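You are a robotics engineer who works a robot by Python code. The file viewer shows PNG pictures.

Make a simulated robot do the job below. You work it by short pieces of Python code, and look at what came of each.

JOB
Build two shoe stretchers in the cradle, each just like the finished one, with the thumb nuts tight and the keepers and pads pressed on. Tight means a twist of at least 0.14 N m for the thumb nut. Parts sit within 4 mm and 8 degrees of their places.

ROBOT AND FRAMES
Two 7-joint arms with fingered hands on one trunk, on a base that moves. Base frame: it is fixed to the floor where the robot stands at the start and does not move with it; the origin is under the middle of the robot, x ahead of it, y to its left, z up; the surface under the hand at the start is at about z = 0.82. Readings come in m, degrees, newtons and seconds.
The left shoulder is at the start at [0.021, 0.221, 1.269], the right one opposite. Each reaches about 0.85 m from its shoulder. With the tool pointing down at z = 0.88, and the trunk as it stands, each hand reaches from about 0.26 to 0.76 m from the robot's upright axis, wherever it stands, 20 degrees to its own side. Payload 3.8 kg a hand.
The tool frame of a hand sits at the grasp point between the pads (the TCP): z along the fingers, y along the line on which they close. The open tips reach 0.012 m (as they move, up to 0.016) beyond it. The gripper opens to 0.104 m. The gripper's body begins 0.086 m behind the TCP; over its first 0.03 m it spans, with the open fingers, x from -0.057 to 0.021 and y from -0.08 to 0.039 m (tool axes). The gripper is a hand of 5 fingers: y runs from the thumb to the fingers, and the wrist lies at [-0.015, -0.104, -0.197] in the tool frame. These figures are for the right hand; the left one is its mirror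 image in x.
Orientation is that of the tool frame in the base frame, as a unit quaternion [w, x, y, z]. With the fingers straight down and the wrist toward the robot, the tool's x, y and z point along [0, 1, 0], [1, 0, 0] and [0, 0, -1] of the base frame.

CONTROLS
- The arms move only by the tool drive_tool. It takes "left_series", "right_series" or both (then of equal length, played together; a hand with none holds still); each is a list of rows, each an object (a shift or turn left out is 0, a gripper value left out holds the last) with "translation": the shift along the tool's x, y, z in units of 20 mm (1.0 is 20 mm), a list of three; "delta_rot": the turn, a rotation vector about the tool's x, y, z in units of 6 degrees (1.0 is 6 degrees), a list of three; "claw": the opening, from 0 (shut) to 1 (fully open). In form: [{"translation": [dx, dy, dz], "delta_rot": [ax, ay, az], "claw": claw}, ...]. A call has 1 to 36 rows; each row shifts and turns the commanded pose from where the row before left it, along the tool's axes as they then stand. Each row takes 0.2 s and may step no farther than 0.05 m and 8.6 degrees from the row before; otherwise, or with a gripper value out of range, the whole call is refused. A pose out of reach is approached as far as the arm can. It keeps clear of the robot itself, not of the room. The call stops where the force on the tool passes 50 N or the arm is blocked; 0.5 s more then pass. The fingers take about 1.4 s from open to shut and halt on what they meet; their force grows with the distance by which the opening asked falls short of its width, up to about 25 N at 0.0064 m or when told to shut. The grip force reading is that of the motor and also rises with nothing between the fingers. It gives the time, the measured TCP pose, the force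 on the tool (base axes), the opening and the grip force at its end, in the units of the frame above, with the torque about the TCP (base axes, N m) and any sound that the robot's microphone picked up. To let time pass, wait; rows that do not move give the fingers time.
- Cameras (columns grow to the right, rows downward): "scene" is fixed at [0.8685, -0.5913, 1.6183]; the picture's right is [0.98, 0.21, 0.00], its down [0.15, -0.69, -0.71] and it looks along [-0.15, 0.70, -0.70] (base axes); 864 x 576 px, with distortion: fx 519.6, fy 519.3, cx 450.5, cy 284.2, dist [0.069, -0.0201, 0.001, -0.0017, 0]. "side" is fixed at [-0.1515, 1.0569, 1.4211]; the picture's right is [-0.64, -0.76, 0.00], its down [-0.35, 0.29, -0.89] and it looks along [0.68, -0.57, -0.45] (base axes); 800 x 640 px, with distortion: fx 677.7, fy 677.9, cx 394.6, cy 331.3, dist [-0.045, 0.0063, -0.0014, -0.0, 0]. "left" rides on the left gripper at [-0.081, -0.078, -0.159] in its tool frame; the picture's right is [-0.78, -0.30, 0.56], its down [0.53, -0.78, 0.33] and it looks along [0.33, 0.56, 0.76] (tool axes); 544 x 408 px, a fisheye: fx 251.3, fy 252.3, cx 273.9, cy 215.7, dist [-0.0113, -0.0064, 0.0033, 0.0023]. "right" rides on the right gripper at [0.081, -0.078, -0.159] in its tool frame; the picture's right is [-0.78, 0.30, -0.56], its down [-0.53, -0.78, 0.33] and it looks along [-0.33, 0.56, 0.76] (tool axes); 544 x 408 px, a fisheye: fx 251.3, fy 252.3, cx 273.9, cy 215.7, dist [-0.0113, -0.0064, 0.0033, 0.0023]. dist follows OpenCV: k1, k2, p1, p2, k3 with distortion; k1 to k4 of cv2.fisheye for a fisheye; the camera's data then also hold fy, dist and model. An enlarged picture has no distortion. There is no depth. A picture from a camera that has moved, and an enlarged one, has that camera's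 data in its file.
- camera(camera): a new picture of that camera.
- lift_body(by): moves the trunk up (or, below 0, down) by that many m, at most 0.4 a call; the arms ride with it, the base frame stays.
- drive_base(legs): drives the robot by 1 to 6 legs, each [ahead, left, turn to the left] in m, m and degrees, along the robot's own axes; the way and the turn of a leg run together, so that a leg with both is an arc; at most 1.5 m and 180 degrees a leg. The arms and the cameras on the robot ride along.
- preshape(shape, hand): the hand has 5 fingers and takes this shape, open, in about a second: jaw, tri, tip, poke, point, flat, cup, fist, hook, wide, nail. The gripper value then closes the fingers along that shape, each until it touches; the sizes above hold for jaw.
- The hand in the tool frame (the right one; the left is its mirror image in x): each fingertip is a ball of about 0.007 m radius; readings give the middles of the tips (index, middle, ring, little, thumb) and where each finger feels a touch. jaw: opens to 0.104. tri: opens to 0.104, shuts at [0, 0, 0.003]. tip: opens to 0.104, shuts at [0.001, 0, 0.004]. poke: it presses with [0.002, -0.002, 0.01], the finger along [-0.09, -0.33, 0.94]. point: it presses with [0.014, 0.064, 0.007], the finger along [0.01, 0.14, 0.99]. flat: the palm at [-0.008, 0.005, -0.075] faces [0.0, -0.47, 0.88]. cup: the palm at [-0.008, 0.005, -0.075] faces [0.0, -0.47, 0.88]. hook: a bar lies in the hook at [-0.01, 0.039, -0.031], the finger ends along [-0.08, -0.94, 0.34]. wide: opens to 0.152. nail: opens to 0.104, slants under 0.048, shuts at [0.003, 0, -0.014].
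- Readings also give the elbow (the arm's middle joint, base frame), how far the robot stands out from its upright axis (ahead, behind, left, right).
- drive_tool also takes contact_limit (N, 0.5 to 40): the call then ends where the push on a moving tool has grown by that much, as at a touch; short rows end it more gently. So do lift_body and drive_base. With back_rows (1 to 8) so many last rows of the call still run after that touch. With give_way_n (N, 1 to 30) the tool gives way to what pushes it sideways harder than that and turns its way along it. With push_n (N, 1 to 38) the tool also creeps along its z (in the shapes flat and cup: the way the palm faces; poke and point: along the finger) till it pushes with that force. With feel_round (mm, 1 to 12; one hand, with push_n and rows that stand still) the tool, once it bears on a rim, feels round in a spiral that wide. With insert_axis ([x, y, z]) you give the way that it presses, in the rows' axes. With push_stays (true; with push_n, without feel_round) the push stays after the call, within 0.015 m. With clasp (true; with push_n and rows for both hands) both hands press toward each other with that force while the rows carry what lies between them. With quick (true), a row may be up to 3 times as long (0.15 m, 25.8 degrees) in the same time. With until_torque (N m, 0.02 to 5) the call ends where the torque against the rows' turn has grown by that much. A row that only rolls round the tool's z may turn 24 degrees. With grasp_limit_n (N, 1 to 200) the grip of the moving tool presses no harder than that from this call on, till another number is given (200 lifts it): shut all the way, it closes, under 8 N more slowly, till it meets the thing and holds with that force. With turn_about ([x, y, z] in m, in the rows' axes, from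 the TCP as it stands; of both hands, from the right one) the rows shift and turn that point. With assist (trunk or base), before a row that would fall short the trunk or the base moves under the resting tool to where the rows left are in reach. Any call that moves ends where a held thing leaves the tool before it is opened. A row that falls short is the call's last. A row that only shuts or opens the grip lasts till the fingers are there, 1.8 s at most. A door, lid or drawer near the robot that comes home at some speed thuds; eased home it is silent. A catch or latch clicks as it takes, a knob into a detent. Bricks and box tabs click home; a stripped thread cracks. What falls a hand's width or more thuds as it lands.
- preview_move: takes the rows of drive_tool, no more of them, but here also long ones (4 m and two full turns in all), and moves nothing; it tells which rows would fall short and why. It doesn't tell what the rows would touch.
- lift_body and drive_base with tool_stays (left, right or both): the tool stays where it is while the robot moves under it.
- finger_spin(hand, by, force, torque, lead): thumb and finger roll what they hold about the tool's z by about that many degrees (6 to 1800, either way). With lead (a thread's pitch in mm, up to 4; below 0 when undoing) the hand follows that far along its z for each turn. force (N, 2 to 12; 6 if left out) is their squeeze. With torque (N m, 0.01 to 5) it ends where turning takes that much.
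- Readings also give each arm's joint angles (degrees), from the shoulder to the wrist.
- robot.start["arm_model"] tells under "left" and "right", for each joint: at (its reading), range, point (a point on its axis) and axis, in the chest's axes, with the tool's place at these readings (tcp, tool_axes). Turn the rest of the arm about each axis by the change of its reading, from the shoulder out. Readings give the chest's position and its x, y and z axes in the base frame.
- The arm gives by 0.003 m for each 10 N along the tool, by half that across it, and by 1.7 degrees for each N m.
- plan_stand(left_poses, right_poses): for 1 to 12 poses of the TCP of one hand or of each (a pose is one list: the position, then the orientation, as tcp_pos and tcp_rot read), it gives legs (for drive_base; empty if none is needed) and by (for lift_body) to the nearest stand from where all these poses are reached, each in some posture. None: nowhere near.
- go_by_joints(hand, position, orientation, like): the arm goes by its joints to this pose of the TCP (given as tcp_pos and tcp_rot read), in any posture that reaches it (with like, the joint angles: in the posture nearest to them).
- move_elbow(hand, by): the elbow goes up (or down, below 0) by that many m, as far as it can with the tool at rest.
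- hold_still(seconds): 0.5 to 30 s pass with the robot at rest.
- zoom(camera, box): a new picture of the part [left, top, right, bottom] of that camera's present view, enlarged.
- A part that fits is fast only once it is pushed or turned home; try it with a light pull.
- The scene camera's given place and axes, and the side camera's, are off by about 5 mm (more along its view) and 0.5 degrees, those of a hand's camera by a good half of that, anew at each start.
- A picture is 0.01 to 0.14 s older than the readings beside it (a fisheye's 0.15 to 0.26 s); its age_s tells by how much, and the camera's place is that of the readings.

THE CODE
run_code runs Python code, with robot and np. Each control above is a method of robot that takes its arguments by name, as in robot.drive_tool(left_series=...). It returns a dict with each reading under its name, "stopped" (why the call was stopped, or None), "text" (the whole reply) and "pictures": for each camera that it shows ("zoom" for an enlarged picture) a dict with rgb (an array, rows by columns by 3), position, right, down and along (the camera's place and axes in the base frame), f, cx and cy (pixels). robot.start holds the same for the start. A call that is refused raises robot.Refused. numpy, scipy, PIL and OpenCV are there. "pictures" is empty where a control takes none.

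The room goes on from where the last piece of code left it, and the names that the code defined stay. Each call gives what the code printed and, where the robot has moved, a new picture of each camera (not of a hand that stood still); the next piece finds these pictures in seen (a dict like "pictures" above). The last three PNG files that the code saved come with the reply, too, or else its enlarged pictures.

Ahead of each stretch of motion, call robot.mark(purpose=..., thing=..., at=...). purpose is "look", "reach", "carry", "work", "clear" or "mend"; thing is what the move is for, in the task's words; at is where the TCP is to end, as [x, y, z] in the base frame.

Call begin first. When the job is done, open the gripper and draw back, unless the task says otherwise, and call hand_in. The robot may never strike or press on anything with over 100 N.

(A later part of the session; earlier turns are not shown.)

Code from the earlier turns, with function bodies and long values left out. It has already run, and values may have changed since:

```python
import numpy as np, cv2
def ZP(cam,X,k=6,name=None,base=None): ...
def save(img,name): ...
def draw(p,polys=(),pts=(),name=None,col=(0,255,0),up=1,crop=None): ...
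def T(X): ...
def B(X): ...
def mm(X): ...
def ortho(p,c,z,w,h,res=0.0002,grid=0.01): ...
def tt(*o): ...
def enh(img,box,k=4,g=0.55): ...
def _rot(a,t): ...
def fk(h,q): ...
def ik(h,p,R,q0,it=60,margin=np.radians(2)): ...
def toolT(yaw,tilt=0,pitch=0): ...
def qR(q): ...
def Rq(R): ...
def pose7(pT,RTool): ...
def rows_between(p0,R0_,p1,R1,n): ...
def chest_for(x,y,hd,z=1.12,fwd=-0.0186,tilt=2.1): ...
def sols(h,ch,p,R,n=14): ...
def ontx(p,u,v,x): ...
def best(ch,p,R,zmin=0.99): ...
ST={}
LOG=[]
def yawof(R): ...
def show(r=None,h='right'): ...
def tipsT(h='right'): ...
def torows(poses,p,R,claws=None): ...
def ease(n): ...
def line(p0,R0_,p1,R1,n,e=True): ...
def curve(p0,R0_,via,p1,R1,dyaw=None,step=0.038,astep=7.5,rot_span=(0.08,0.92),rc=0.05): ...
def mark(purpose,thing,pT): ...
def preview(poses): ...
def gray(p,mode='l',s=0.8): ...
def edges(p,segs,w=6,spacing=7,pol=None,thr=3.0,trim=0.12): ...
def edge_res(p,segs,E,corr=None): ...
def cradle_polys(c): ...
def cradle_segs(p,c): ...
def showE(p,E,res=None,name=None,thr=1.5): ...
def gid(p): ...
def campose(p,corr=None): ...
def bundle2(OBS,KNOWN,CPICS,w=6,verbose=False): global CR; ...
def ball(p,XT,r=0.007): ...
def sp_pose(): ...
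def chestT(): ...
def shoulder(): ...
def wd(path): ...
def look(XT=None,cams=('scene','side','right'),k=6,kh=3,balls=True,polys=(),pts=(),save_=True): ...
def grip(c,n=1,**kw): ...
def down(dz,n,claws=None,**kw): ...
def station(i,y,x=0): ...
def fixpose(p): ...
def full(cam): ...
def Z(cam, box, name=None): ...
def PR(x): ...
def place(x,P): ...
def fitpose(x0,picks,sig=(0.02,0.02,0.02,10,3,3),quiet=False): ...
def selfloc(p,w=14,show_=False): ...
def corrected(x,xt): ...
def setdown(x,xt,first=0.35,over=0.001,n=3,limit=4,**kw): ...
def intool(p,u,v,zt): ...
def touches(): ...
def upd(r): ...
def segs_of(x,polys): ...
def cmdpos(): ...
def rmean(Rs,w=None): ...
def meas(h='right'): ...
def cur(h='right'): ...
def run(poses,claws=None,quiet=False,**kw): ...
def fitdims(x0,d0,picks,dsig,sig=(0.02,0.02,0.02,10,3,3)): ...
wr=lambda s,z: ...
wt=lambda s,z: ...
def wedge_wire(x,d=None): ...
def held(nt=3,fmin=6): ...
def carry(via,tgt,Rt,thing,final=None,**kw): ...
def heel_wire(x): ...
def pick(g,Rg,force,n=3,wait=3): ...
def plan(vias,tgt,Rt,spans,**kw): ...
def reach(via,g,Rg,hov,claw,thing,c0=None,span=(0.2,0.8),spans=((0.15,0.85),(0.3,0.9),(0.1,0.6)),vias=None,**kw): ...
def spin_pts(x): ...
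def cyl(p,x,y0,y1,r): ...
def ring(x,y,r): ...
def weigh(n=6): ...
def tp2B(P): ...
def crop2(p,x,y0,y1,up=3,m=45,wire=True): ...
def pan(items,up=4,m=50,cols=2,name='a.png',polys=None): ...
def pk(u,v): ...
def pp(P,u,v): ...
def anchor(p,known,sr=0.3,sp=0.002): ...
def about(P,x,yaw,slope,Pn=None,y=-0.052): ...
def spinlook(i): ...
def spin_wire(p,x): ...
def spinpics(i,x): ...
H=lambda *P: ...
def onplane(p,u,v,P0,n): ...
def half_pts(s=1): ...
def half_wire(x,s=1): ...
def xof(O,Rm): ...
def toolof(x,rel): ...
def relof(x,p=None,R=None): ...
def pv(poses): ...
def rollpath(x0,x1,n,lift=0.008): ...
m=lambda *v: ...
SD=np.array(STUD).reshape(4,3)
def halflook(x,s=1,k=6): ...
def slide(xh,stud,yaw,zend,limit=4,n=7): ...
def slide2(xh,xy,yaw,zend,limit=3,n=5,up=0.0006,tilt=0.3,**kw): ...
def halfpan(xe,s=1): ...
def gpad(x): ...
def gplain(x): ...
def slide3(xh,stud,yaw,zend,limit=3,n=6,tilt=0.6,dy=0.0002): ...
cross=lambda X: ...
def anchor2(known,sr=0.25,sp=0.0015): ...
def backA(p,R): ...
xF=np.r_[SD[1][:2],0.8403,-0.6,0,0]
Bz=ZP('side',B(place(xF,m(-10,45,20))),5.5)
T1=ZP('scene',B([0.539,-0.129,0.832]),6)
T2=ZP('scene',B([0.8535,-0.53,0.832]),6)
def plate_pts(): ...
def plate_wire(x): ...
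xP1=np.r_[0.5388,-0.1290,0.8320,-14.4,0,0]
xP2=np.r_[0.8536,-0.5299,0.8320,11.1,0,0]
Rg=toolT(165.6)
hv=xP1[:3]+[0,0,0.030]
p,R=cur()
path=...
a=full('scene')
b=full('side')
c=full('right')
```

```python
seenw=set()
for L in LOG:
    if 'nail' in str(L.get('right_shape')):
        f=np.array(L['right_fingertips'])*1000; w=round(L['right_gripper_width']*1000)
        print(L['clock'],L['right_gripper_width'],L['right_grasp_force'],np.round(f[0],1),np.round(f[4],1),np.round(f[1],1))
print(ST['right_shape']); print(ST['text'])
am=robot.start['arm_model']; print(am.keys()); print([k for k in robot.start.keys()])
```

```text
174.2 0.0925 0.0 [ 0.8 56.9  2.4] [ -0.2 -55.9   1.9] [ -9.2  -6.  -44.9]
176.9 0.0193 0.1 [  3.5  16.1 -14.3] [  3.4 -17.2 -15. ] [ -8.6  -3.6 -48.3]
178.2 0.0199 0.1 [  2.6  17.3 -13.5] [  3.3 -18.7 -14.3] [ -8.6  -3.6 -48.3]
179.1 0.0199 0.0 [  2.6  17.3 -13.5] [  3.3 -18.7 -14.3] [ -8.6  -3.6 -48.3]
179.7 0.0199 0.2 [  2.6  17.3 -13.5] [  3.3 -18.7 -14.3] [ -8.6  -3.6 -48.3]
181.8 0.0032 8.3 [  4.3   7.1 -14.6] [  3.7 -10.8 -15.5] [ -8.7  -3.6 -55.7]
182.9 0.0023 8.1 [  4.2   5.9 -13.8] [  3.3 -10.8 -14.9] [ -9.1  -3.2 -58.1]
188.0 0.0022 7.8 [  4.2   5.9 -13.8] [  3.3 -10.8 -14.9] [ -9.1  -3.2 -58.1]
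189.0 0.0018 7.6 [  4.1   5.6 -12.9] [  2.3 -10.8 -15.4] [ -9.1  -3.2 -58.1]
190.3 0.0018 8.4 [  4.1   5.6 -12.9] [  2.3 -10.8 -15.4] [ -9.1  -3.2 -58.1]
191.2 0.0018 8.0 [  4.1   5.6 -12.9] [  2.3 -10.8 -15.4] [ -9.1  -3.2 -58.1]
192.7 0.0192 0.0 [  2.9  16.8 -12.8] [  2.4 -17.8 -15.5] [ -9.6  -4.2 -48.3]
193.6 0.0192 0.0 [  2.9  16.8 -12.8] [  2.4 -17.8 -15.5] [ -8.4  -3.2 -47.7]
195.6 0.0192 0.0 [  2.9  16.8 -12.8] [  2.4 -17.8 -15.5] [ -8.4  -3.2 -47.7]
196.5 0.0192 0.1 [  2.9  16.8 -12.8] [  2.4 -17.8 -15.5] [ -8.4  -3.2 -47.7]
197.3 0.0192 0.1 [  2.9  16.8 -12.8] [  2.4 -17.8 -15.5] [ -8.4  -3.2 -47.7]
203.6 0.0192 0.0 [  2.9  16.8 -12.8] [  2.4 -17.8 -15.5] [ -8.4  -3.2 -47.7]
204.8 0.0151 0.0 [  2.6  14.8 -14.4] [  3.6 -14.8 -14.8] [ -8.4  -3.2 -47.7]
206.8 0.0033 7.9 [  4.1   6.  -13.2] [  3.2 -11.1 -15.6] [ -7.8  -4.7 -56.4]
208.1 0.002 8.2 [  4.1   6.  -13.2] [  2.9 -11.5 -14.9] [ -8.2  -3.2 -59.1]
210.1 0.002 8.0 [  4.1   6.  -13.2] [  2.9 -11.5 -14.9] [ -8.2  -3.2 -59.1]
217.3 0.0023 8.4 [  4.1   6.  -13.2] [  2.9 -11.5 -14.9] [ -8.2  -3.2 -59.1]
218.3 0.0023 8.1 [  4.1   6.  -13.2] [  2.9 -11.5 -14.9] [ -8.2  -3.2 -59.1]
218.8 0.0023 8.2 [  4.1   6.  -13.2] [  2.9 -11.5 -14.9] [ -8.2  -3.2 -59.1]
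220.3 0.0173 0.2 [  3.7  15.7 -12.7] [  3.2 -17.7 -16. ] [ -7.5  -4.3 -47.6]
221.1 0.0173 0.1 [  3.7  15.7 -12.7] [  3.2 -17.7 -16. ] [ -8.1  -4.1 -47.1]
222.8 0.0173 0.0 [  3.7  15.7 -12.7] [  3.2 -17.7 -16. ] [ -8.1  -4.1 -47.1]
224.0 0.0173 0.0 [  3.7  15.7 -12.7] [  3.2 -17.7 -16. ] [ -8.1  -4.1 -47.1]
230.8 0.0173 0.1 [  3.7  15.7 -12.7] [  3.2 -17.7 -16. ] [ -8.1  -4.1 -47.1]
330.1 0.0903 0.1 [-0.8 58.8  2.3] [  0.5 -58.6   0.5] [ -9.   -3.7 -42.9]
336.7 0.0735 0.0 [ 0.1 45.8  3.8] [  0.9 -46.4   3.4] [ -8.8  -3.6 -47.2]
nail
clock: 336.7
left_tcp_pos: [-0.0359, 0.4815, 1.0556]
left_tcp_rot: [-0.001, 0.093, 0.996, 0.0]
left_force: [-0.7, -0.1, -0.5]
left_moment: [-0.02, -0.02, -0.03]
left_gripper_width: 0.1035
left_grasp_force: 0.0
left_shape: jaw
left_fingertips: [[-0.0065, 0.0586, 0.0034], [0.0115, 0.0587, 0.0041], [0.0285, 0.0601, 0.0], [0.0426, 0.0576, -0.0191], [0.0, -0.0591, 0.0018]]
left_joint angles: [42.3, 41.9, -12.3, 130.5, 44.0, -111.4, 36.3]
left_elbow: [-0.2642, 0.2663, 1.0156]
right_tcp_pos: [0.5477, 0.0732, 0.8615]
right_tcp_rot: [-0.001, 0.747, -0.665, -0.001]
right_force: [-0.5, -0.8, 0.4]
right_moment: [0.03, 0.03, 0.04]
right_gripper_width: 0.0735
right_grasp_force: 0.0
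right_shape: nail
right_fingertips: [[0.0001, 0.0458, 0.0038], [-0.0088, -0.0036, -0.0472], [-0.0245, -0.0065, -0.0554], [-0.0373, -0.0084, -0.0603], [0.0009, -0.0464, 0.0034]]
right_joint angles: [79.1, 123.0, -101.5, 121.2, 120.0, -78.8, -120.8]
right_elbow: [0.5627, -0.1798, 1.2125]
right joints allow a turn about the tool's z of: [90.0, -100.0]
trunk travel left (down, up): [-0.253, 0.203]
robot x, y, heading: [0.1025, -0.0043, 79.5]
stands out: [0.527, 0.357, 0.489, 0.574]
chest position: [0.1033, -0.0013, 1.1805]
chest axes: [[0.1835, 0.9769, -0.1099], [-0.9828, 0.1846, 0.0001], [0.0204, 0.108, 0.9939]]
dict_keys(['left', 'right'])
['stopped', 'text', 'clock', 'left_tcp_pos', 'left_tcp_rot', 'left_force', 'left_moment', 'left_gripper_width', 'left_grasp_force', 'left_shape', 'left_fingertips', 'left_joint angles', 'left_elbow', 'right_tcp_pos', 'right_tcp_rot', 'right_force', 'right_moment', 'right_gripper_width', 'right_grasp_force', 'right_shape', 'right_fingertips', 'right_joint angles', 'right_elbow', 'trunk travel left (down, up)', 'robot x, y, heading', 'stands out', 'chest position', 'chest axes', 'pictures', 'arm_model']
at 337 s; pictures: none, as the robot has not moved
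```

```python
p,R=cur()
pt=np.array([xP1[0],xP1[1],0.849])
mark('reach','top plate',[xP1[0],xP1[1],0.840])
r=run(line(p,R,pt,toolT(165.6),3)+[(pt,toolT(165.6))]*2,[0.68,0.655,0.64,0.64,0.64],grasp_limit_n=5)
print(np.round(np.array(ST['right_fingertips'])*1000,1)); print(mm(tipsT()))
o=look(xP1[:3],cams=('scene','side','right'),polys=plate_wire(xP1))
```

```text
t 338.1 stop: None | tcp [ 538.7 -129.   849.1] yaw 165.6 lean [-0. -0.] F [ 0.1 -0.3  0.6] M [ 0.05 -0.02 -0.02] w 0.0683 g 0.0
   q [80.4, 121.7, -104.4, 120.0, 118.8, -77.6, -121.3] elbow [ 0.462 -0.366  1.204] chest z 1.1809
   > right_mean force: [-0.2, 0.01, -0.19]
   > right joints allow a turn about the tool's z of: [110.0, -100.0]
[[ -0.1  38.3  -0.6]
 [ -8.8  -4.6 -48.1]
 [-25.   -6.9 -55.8]
 [-35.6  -8.2 -62. ]
 [  0.7 -39.6   0.2]]
[[ 501.6 -119.4  849.7]
 [ 545.3 -121.6  897.2]
 [ 551.6 -106.5  904.9]
 [ 555.5  -96.6  911.1]
 [ 576.9 -139.5  848.9]]
at 338 s; pictures: scene, right, side, a.png, b.png, c.png
```

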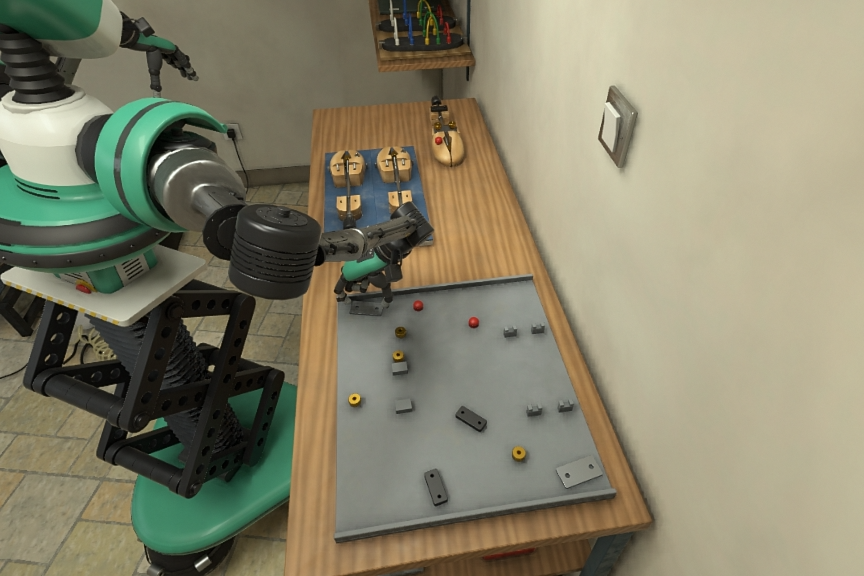

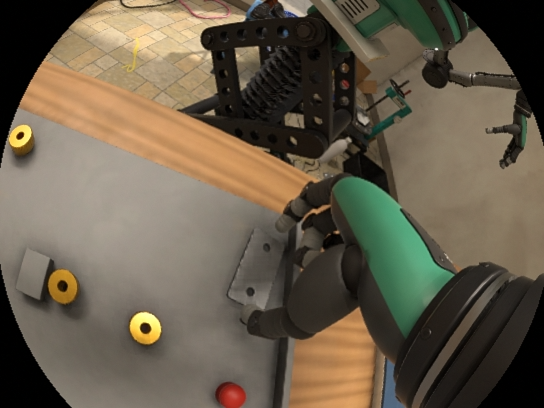

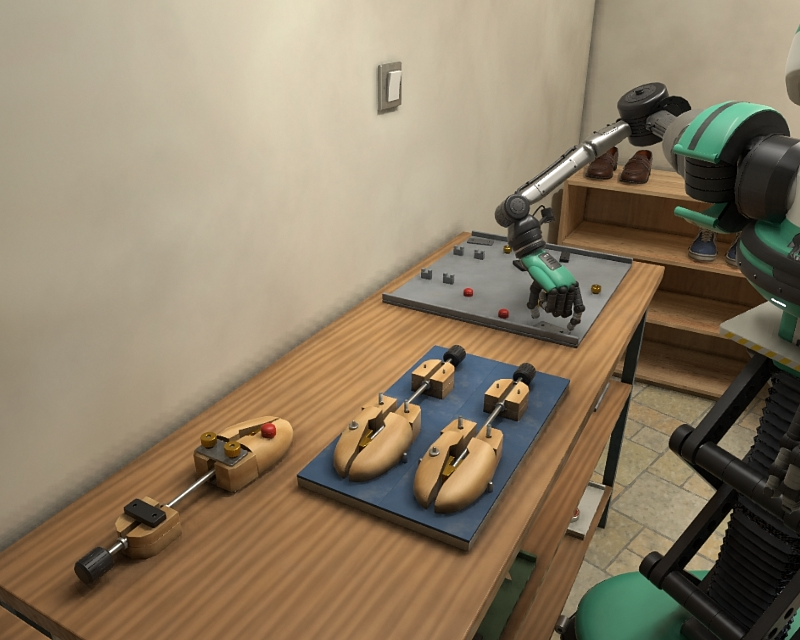

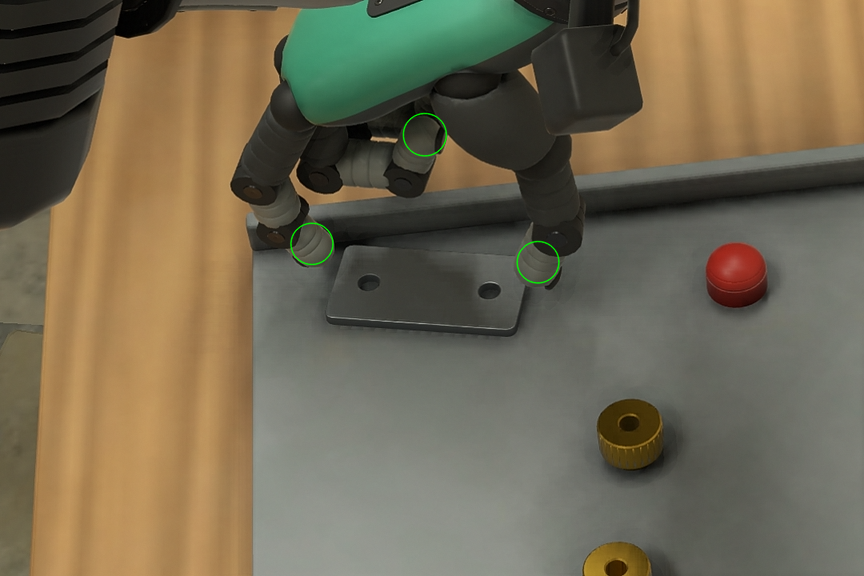

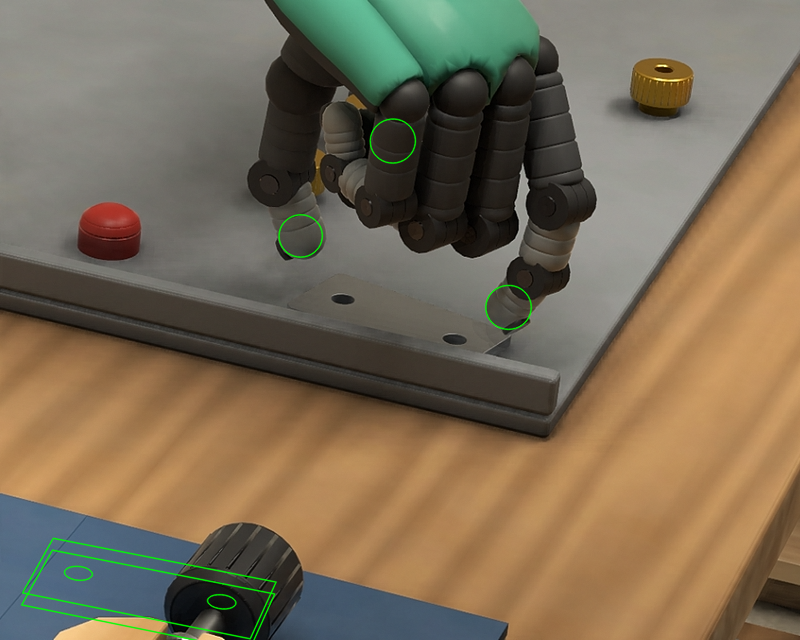

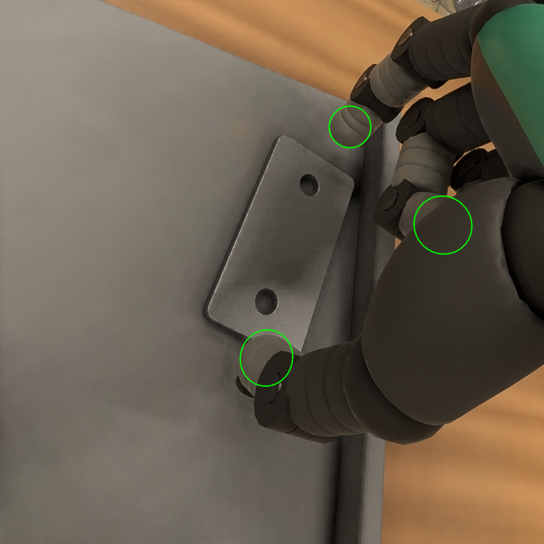

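```python
tp=tipsT()
sc=ZP('scene',B(xP1[:3]+[0,0,0.01])); sd=ZP('side',B(xP1[:3]+[0,0,0.01])); hc=ZP('right',B(xP1[:3]+[0,0,0.005]),3)
pan([(sc,tp[0]),(sc,tp[4]),(sd,tp[0]),(sd,tp[4]),(hc,tp[0]),(hc,tp[4])],up=4,m=55,cols=2)
draw(sc,plate_wire(xP1),name='b.png'); draw(hc,plate_wire(xP1),name='c.png',up=2)
```

```text
at 338 s; pictures: a.png, b.png, c.png
```

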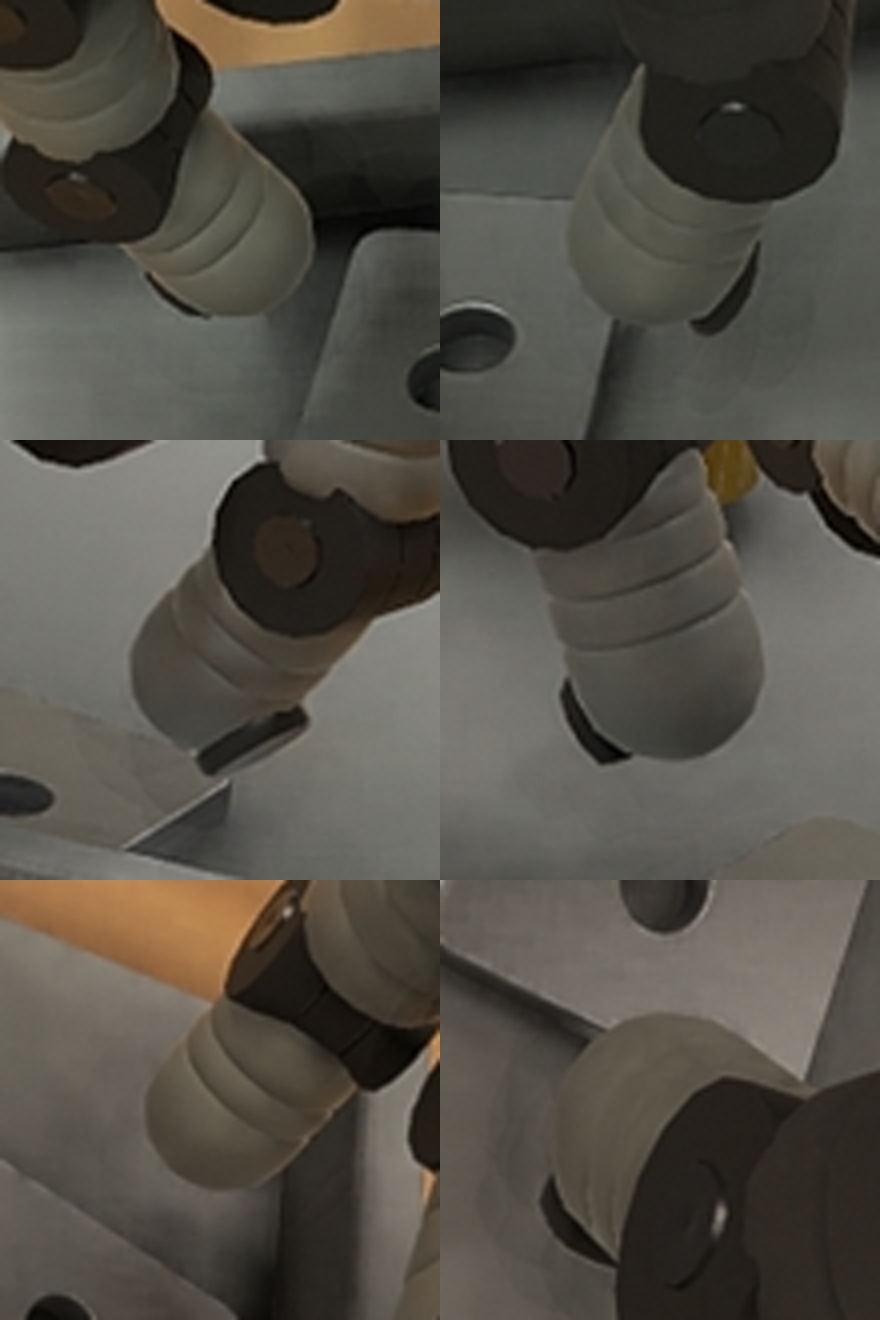

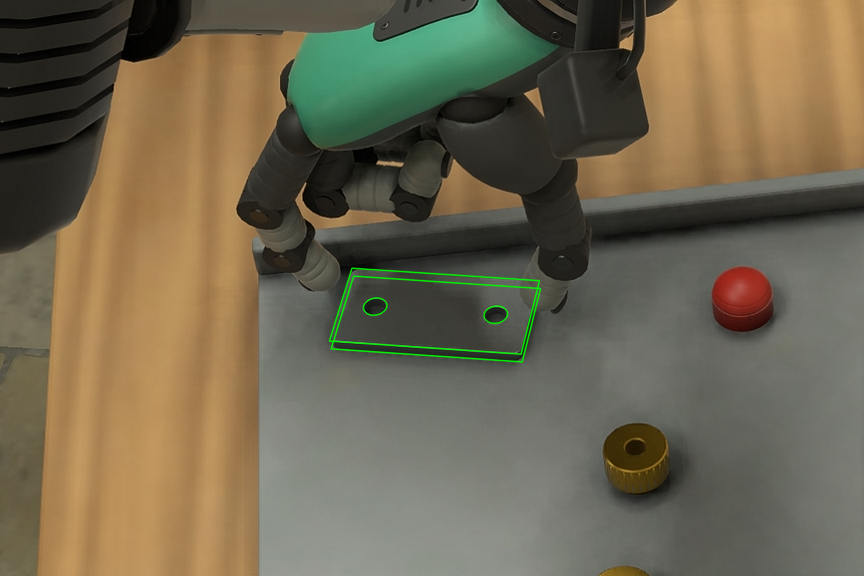

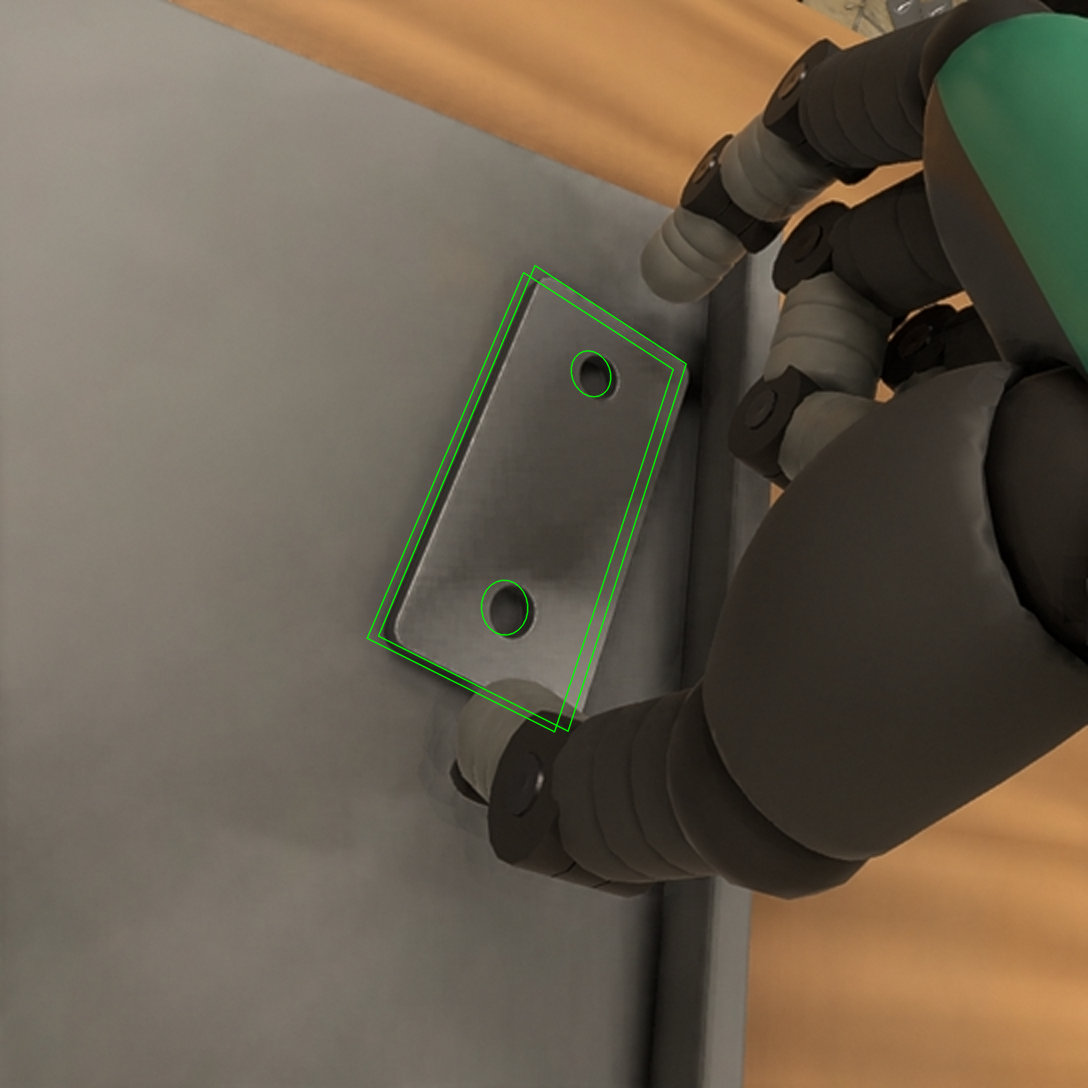

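```python
p,R=cur(); R=toolT(165.6)
c=np.array([xP1[0],xP1[1],0])+0.0007*R[:,1]
pz=lambda z:np.array([c[0],c[1],z])
r=run([(pz(z),R) for z in (0.8445,0.841,0.8385,0.8365,0.8345)],[0.615]*5,contact_limit=2)
print(np.round(np.array(ST['right_fingertips'])*1000,1)[[0,4]]); print(mm(tipsT()[[0,4]]))
o=look(xP1[:3],cams=('scene','side','right'),balls=False)
```

```text
t 339.9 stop: stopped in row 5 (right hand): the force on the tool changed by as much as was asked; the commanded pose now lies on the row's line, as far along as the tool got | tcp [ 537.  -128.4  834.3] yaw 165.6 lean [ 0. -0.] F [-1.9 -0.4  0.8] M [-0.05 -0.05 -0.01] w 0.064 g 0.1
   q [80.0, 120.2, -106.6, 119.1, 118.2, -75.1, -122.0] elbow [ 0.469 -0.362  1.204] chest z 1.1809
   > right_touch: [-, -, -, -, [-0.0032, -0.0399, 0.0065]]
   > right joints allow a turn about the tool's z of: [110.0, -100.0]
   > stopped in row 5 (right hand): the force on the tool changed by as much as was asked; the commanded pose now lies on the row's line, as far along as the tool got
[[ -0.2  39.5  -1.4]
 [ -0.1 -39.8  -3.5]]
[[ 498.8 -118.3  835.7]
 [ 575.6 -138.2  837.8]]
at 340 s; pictures: scene, right, side, a.png, b.png, c.png
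```

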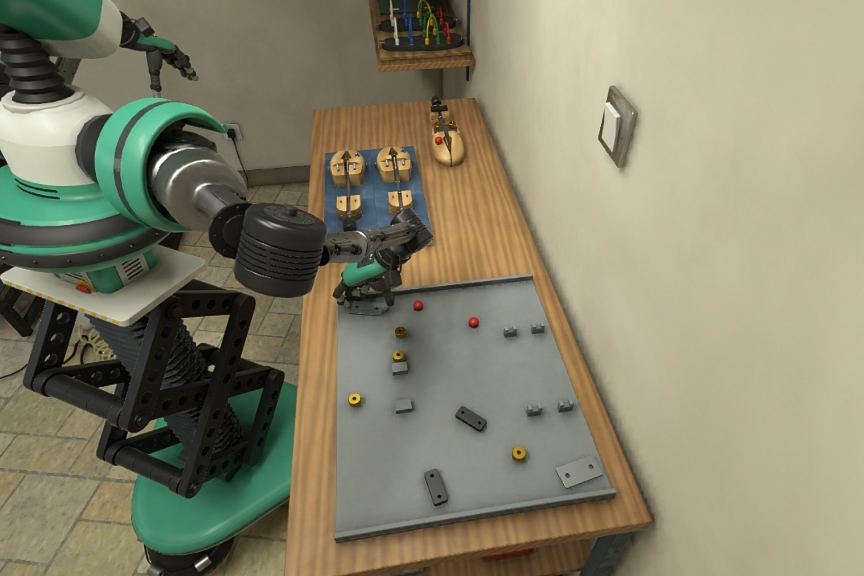

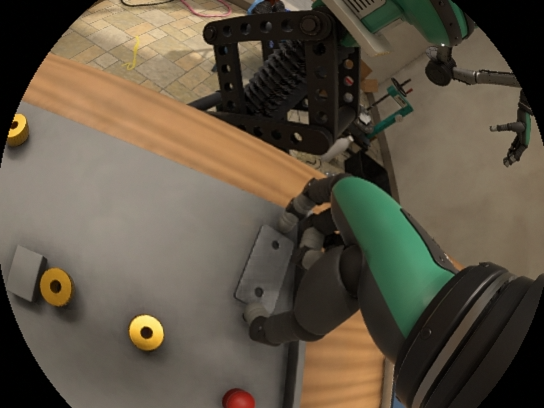

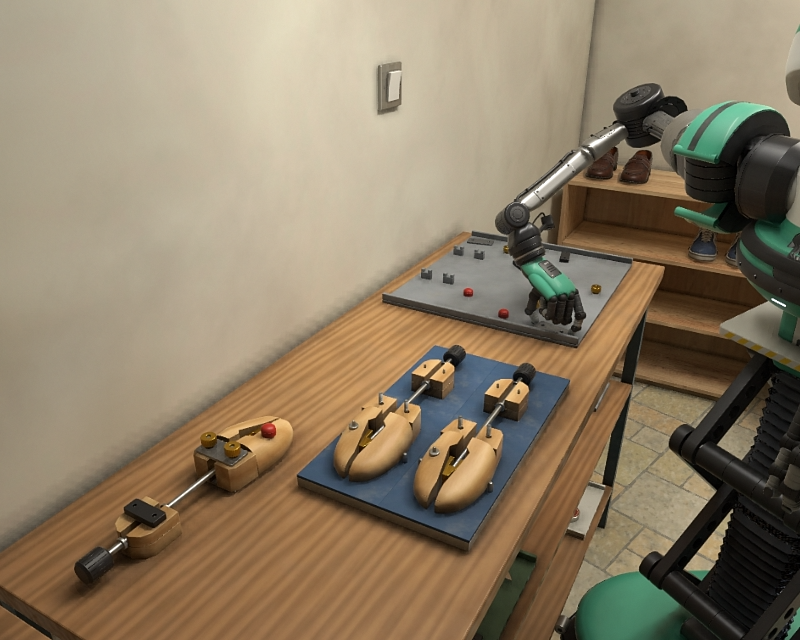

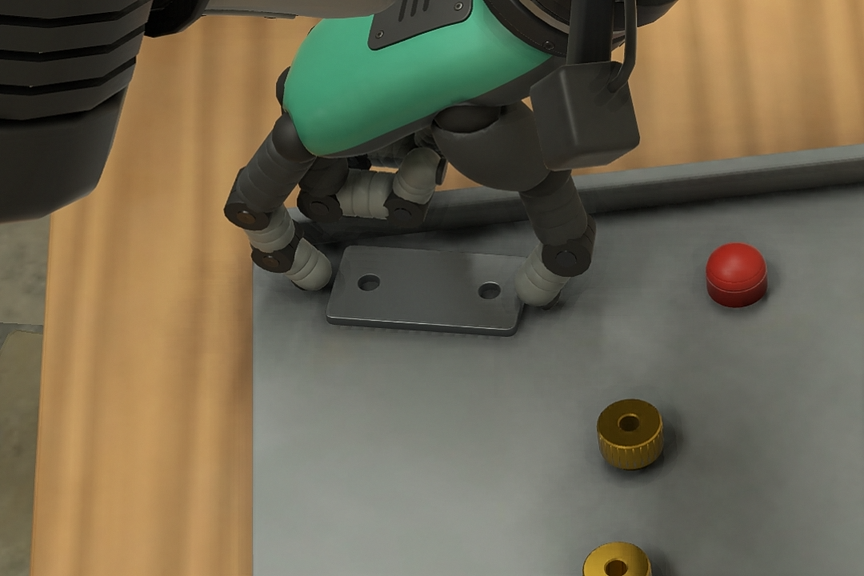

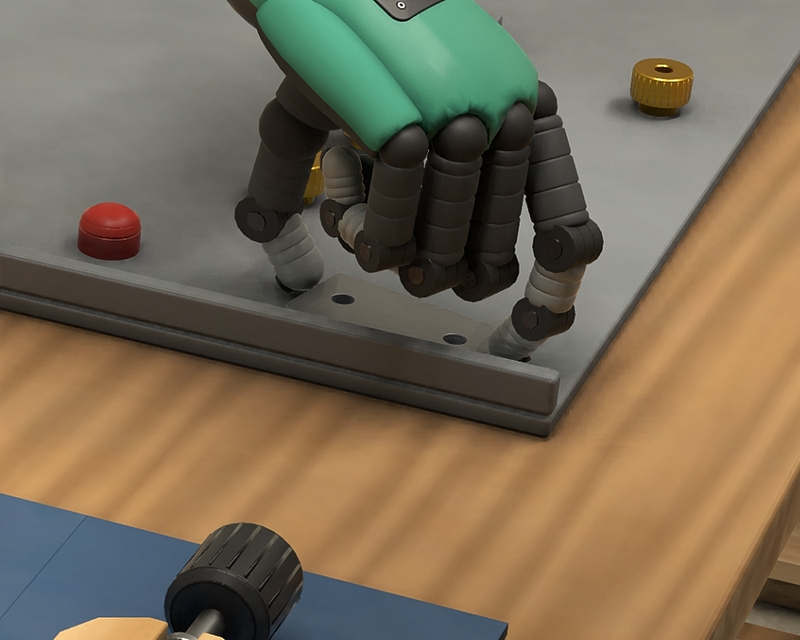

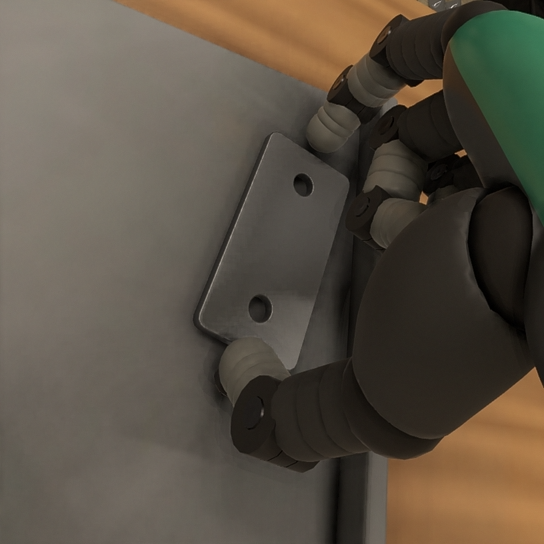

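```python
p,R=cur()
r=run([(p,R)]*4,[0.59,0.57,0.56,0.56],push_n=3,grasp_limit_n=5)
print(np.round(np.array(ST['right_fingertips'])*1000,1)[[0,4]]); print(mm(tipsT()[[0,4]]))
tp=tipsT()
sc=ZP('scene',B(xP1[:3]+[0,0,0.01])); sd=ZP('side',B(xP1[:3]+[0,0,0.01])); hc=ZP('right',B(xP1[:3]+[0,0,0.005]),3)
pan([(sc,tp[0]),(sc,tp[4]),(sd,tp[0]),(sd,tp[4]),(hc,tp[0]),(hc,tp[4])],up=4,m=55,cols=2)
draw(sc,plate_wire(xP1),name='b.png')
```

```text
t 341.4 stop: None | tcp [ 537.2 -129.   834.1] yaw 165.6 lean [ 0. -0.] F [ 0.8 -0.2  3.2] M [-0.02 -0.02  0.02] w 0.0614 g 5.1
   q [79.9, 120.2, -106.6, 119.1, 118.2, -75.1, -122.2] elbow [ 0.469 -0.362  1.204] chest z 1.1809
   > right_mean force: [0.66, -0.25, 3.22]
   > right_touch: [[-0.0025, 0.0318, 0.0032], -, -, -, [-0.0008, -0.0344, 0.0032]]
   > right joints allow a turn about the tool's z of: [110.0, -100.0]
[[ -0.2  32.8  -4.1]
 [ -0.5 -35.1  -5.3]]
[[ 505.5 -120.6  838.2]
 [ 571.3 -137.2  839.4]]
at 341 s; pictures: scene, side, a.png, b.png
```

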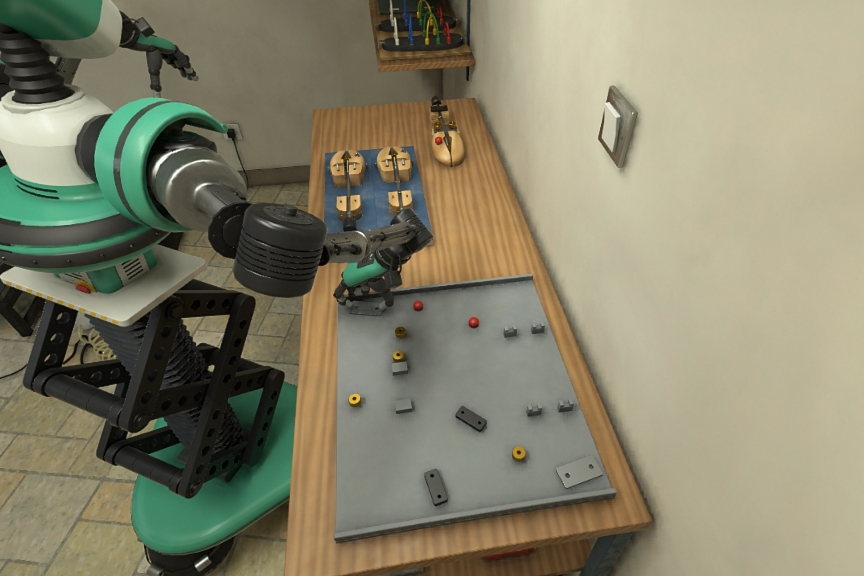

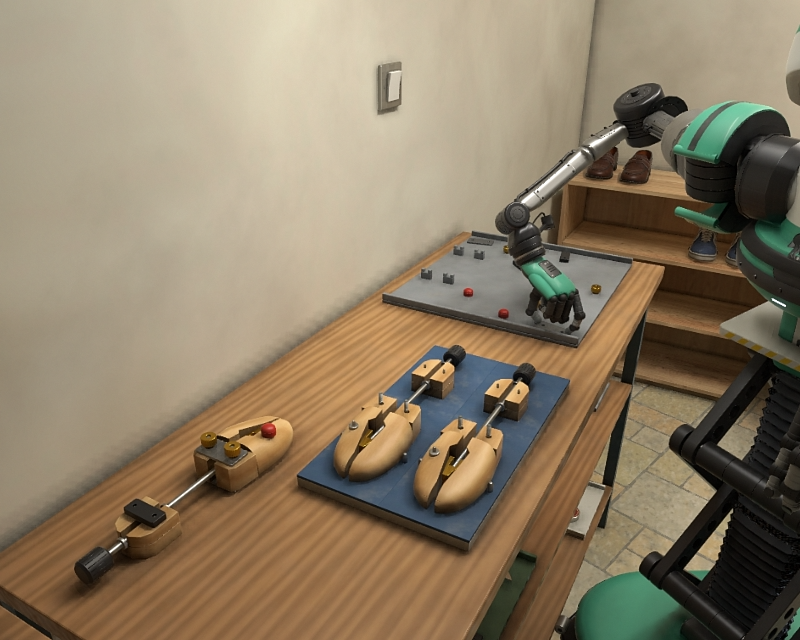

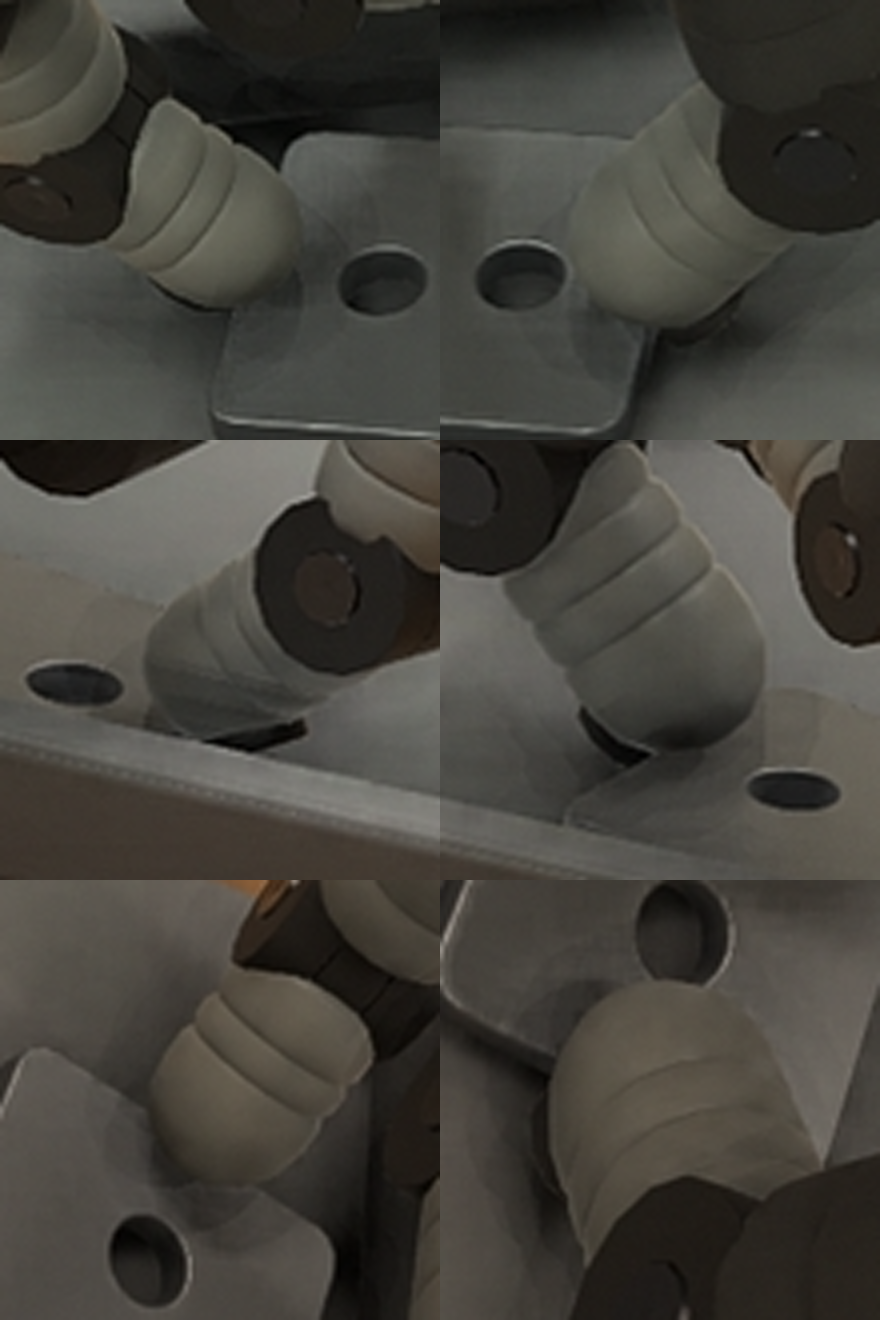

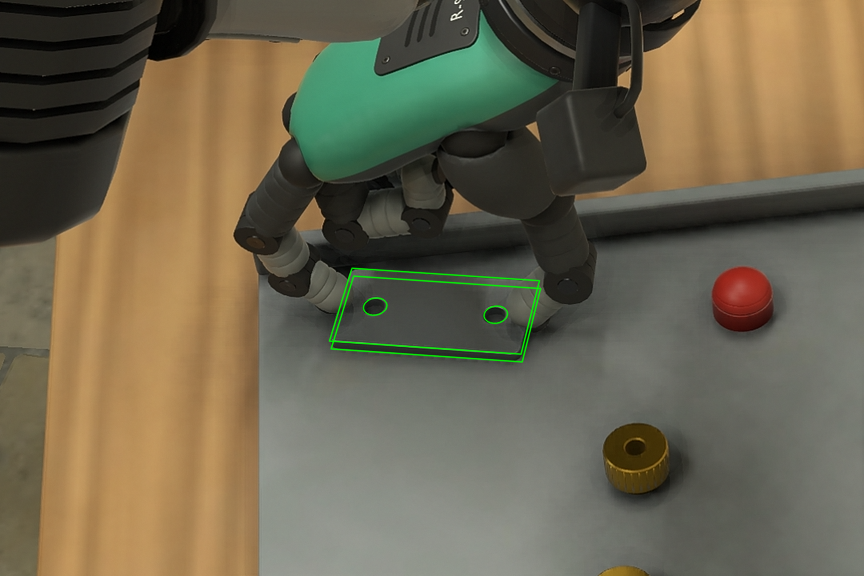

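```python
p,R=cur(); relP=relof(xP1)
mark('carry','top plate',[0.5137,0.3218,0.8845])
r=run([(p+[0,0,0.003],R),(p+[0,0,0.007],R),(p+[0,0,0.009],R),(p+[0,0,0.009],R),(p+[0,0,0.009],R)])
print(np.round(np.array(ST['right_fingertips'])*1000,1)[[0,4]]); print(mm(tipsT()[[0,4]]))
def heldx(rel):
    p,R=cur(); Rm=R@rel[1].T; return xof(p-Rm@rel[0],Rm)
x=heldx(relP); print(mm(x[:3]),x[3:])
tp=tipsT()
sc=ZP('scene',B(x[:3]+[0,0,0.01])); sd=ZP('side',B(x[:3]+[0,0,0.01])); hc=ZP('right',B(x[:3]+[0,0,0.005]),3)
pan([(sc,tp[0]),(sc,tp[4]),(sd,tp[0]),(sd,tp[4]),(hc,tp[0]),(hc,tp[4])],up=4,m=55,cols=2)
pan([(sc,x[:3]),(sd,x[:3])],up=3,m=130,cols=2,name='b.png',polys=plate_wire(x))
pan([(sc,x[:3]),(sd,x[:3])],up=3,m=130,cols=2,name='c.png')
```

```text
t 342.9 stop: stopped in row 5 (right hand): the held thing left the tool; the commanded pose is now the measured one | tcp [ 536.1 -128.8  843.2] yaw 165.6 lean [ 0. -0.] F [-0.4 -0.6 -0.5] M [-0.    0.04  0.02] w 0.0582 g 0.0
   q [79.9, 121.2, -105.1, 119.8, 118.6, -76.4, -121.6] elbow [ 0.462 -0.364  1.205] chest z 1.1809
   > right_mean force: [-0.21, -0.22, 0.3]
   > right joints allow a turn about the tool's z of: [110.0, -100.0]
   > stopped in row 5 (right hand): the held thing left the tool; the commanded pose is now the measured one
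[[  0.7  35.6  -6.2]
 [  1.  -36.6  -7.5]]
[[ 501.5 -120.6  849.4]
 [ 571.3 -138.8  850.7]]
[ 537.7 -128.8  841.1] [-14.4038   0.0096   0.0004]
at 343 s; pictures: scene, right, side, a.png, b.png, c.png
```

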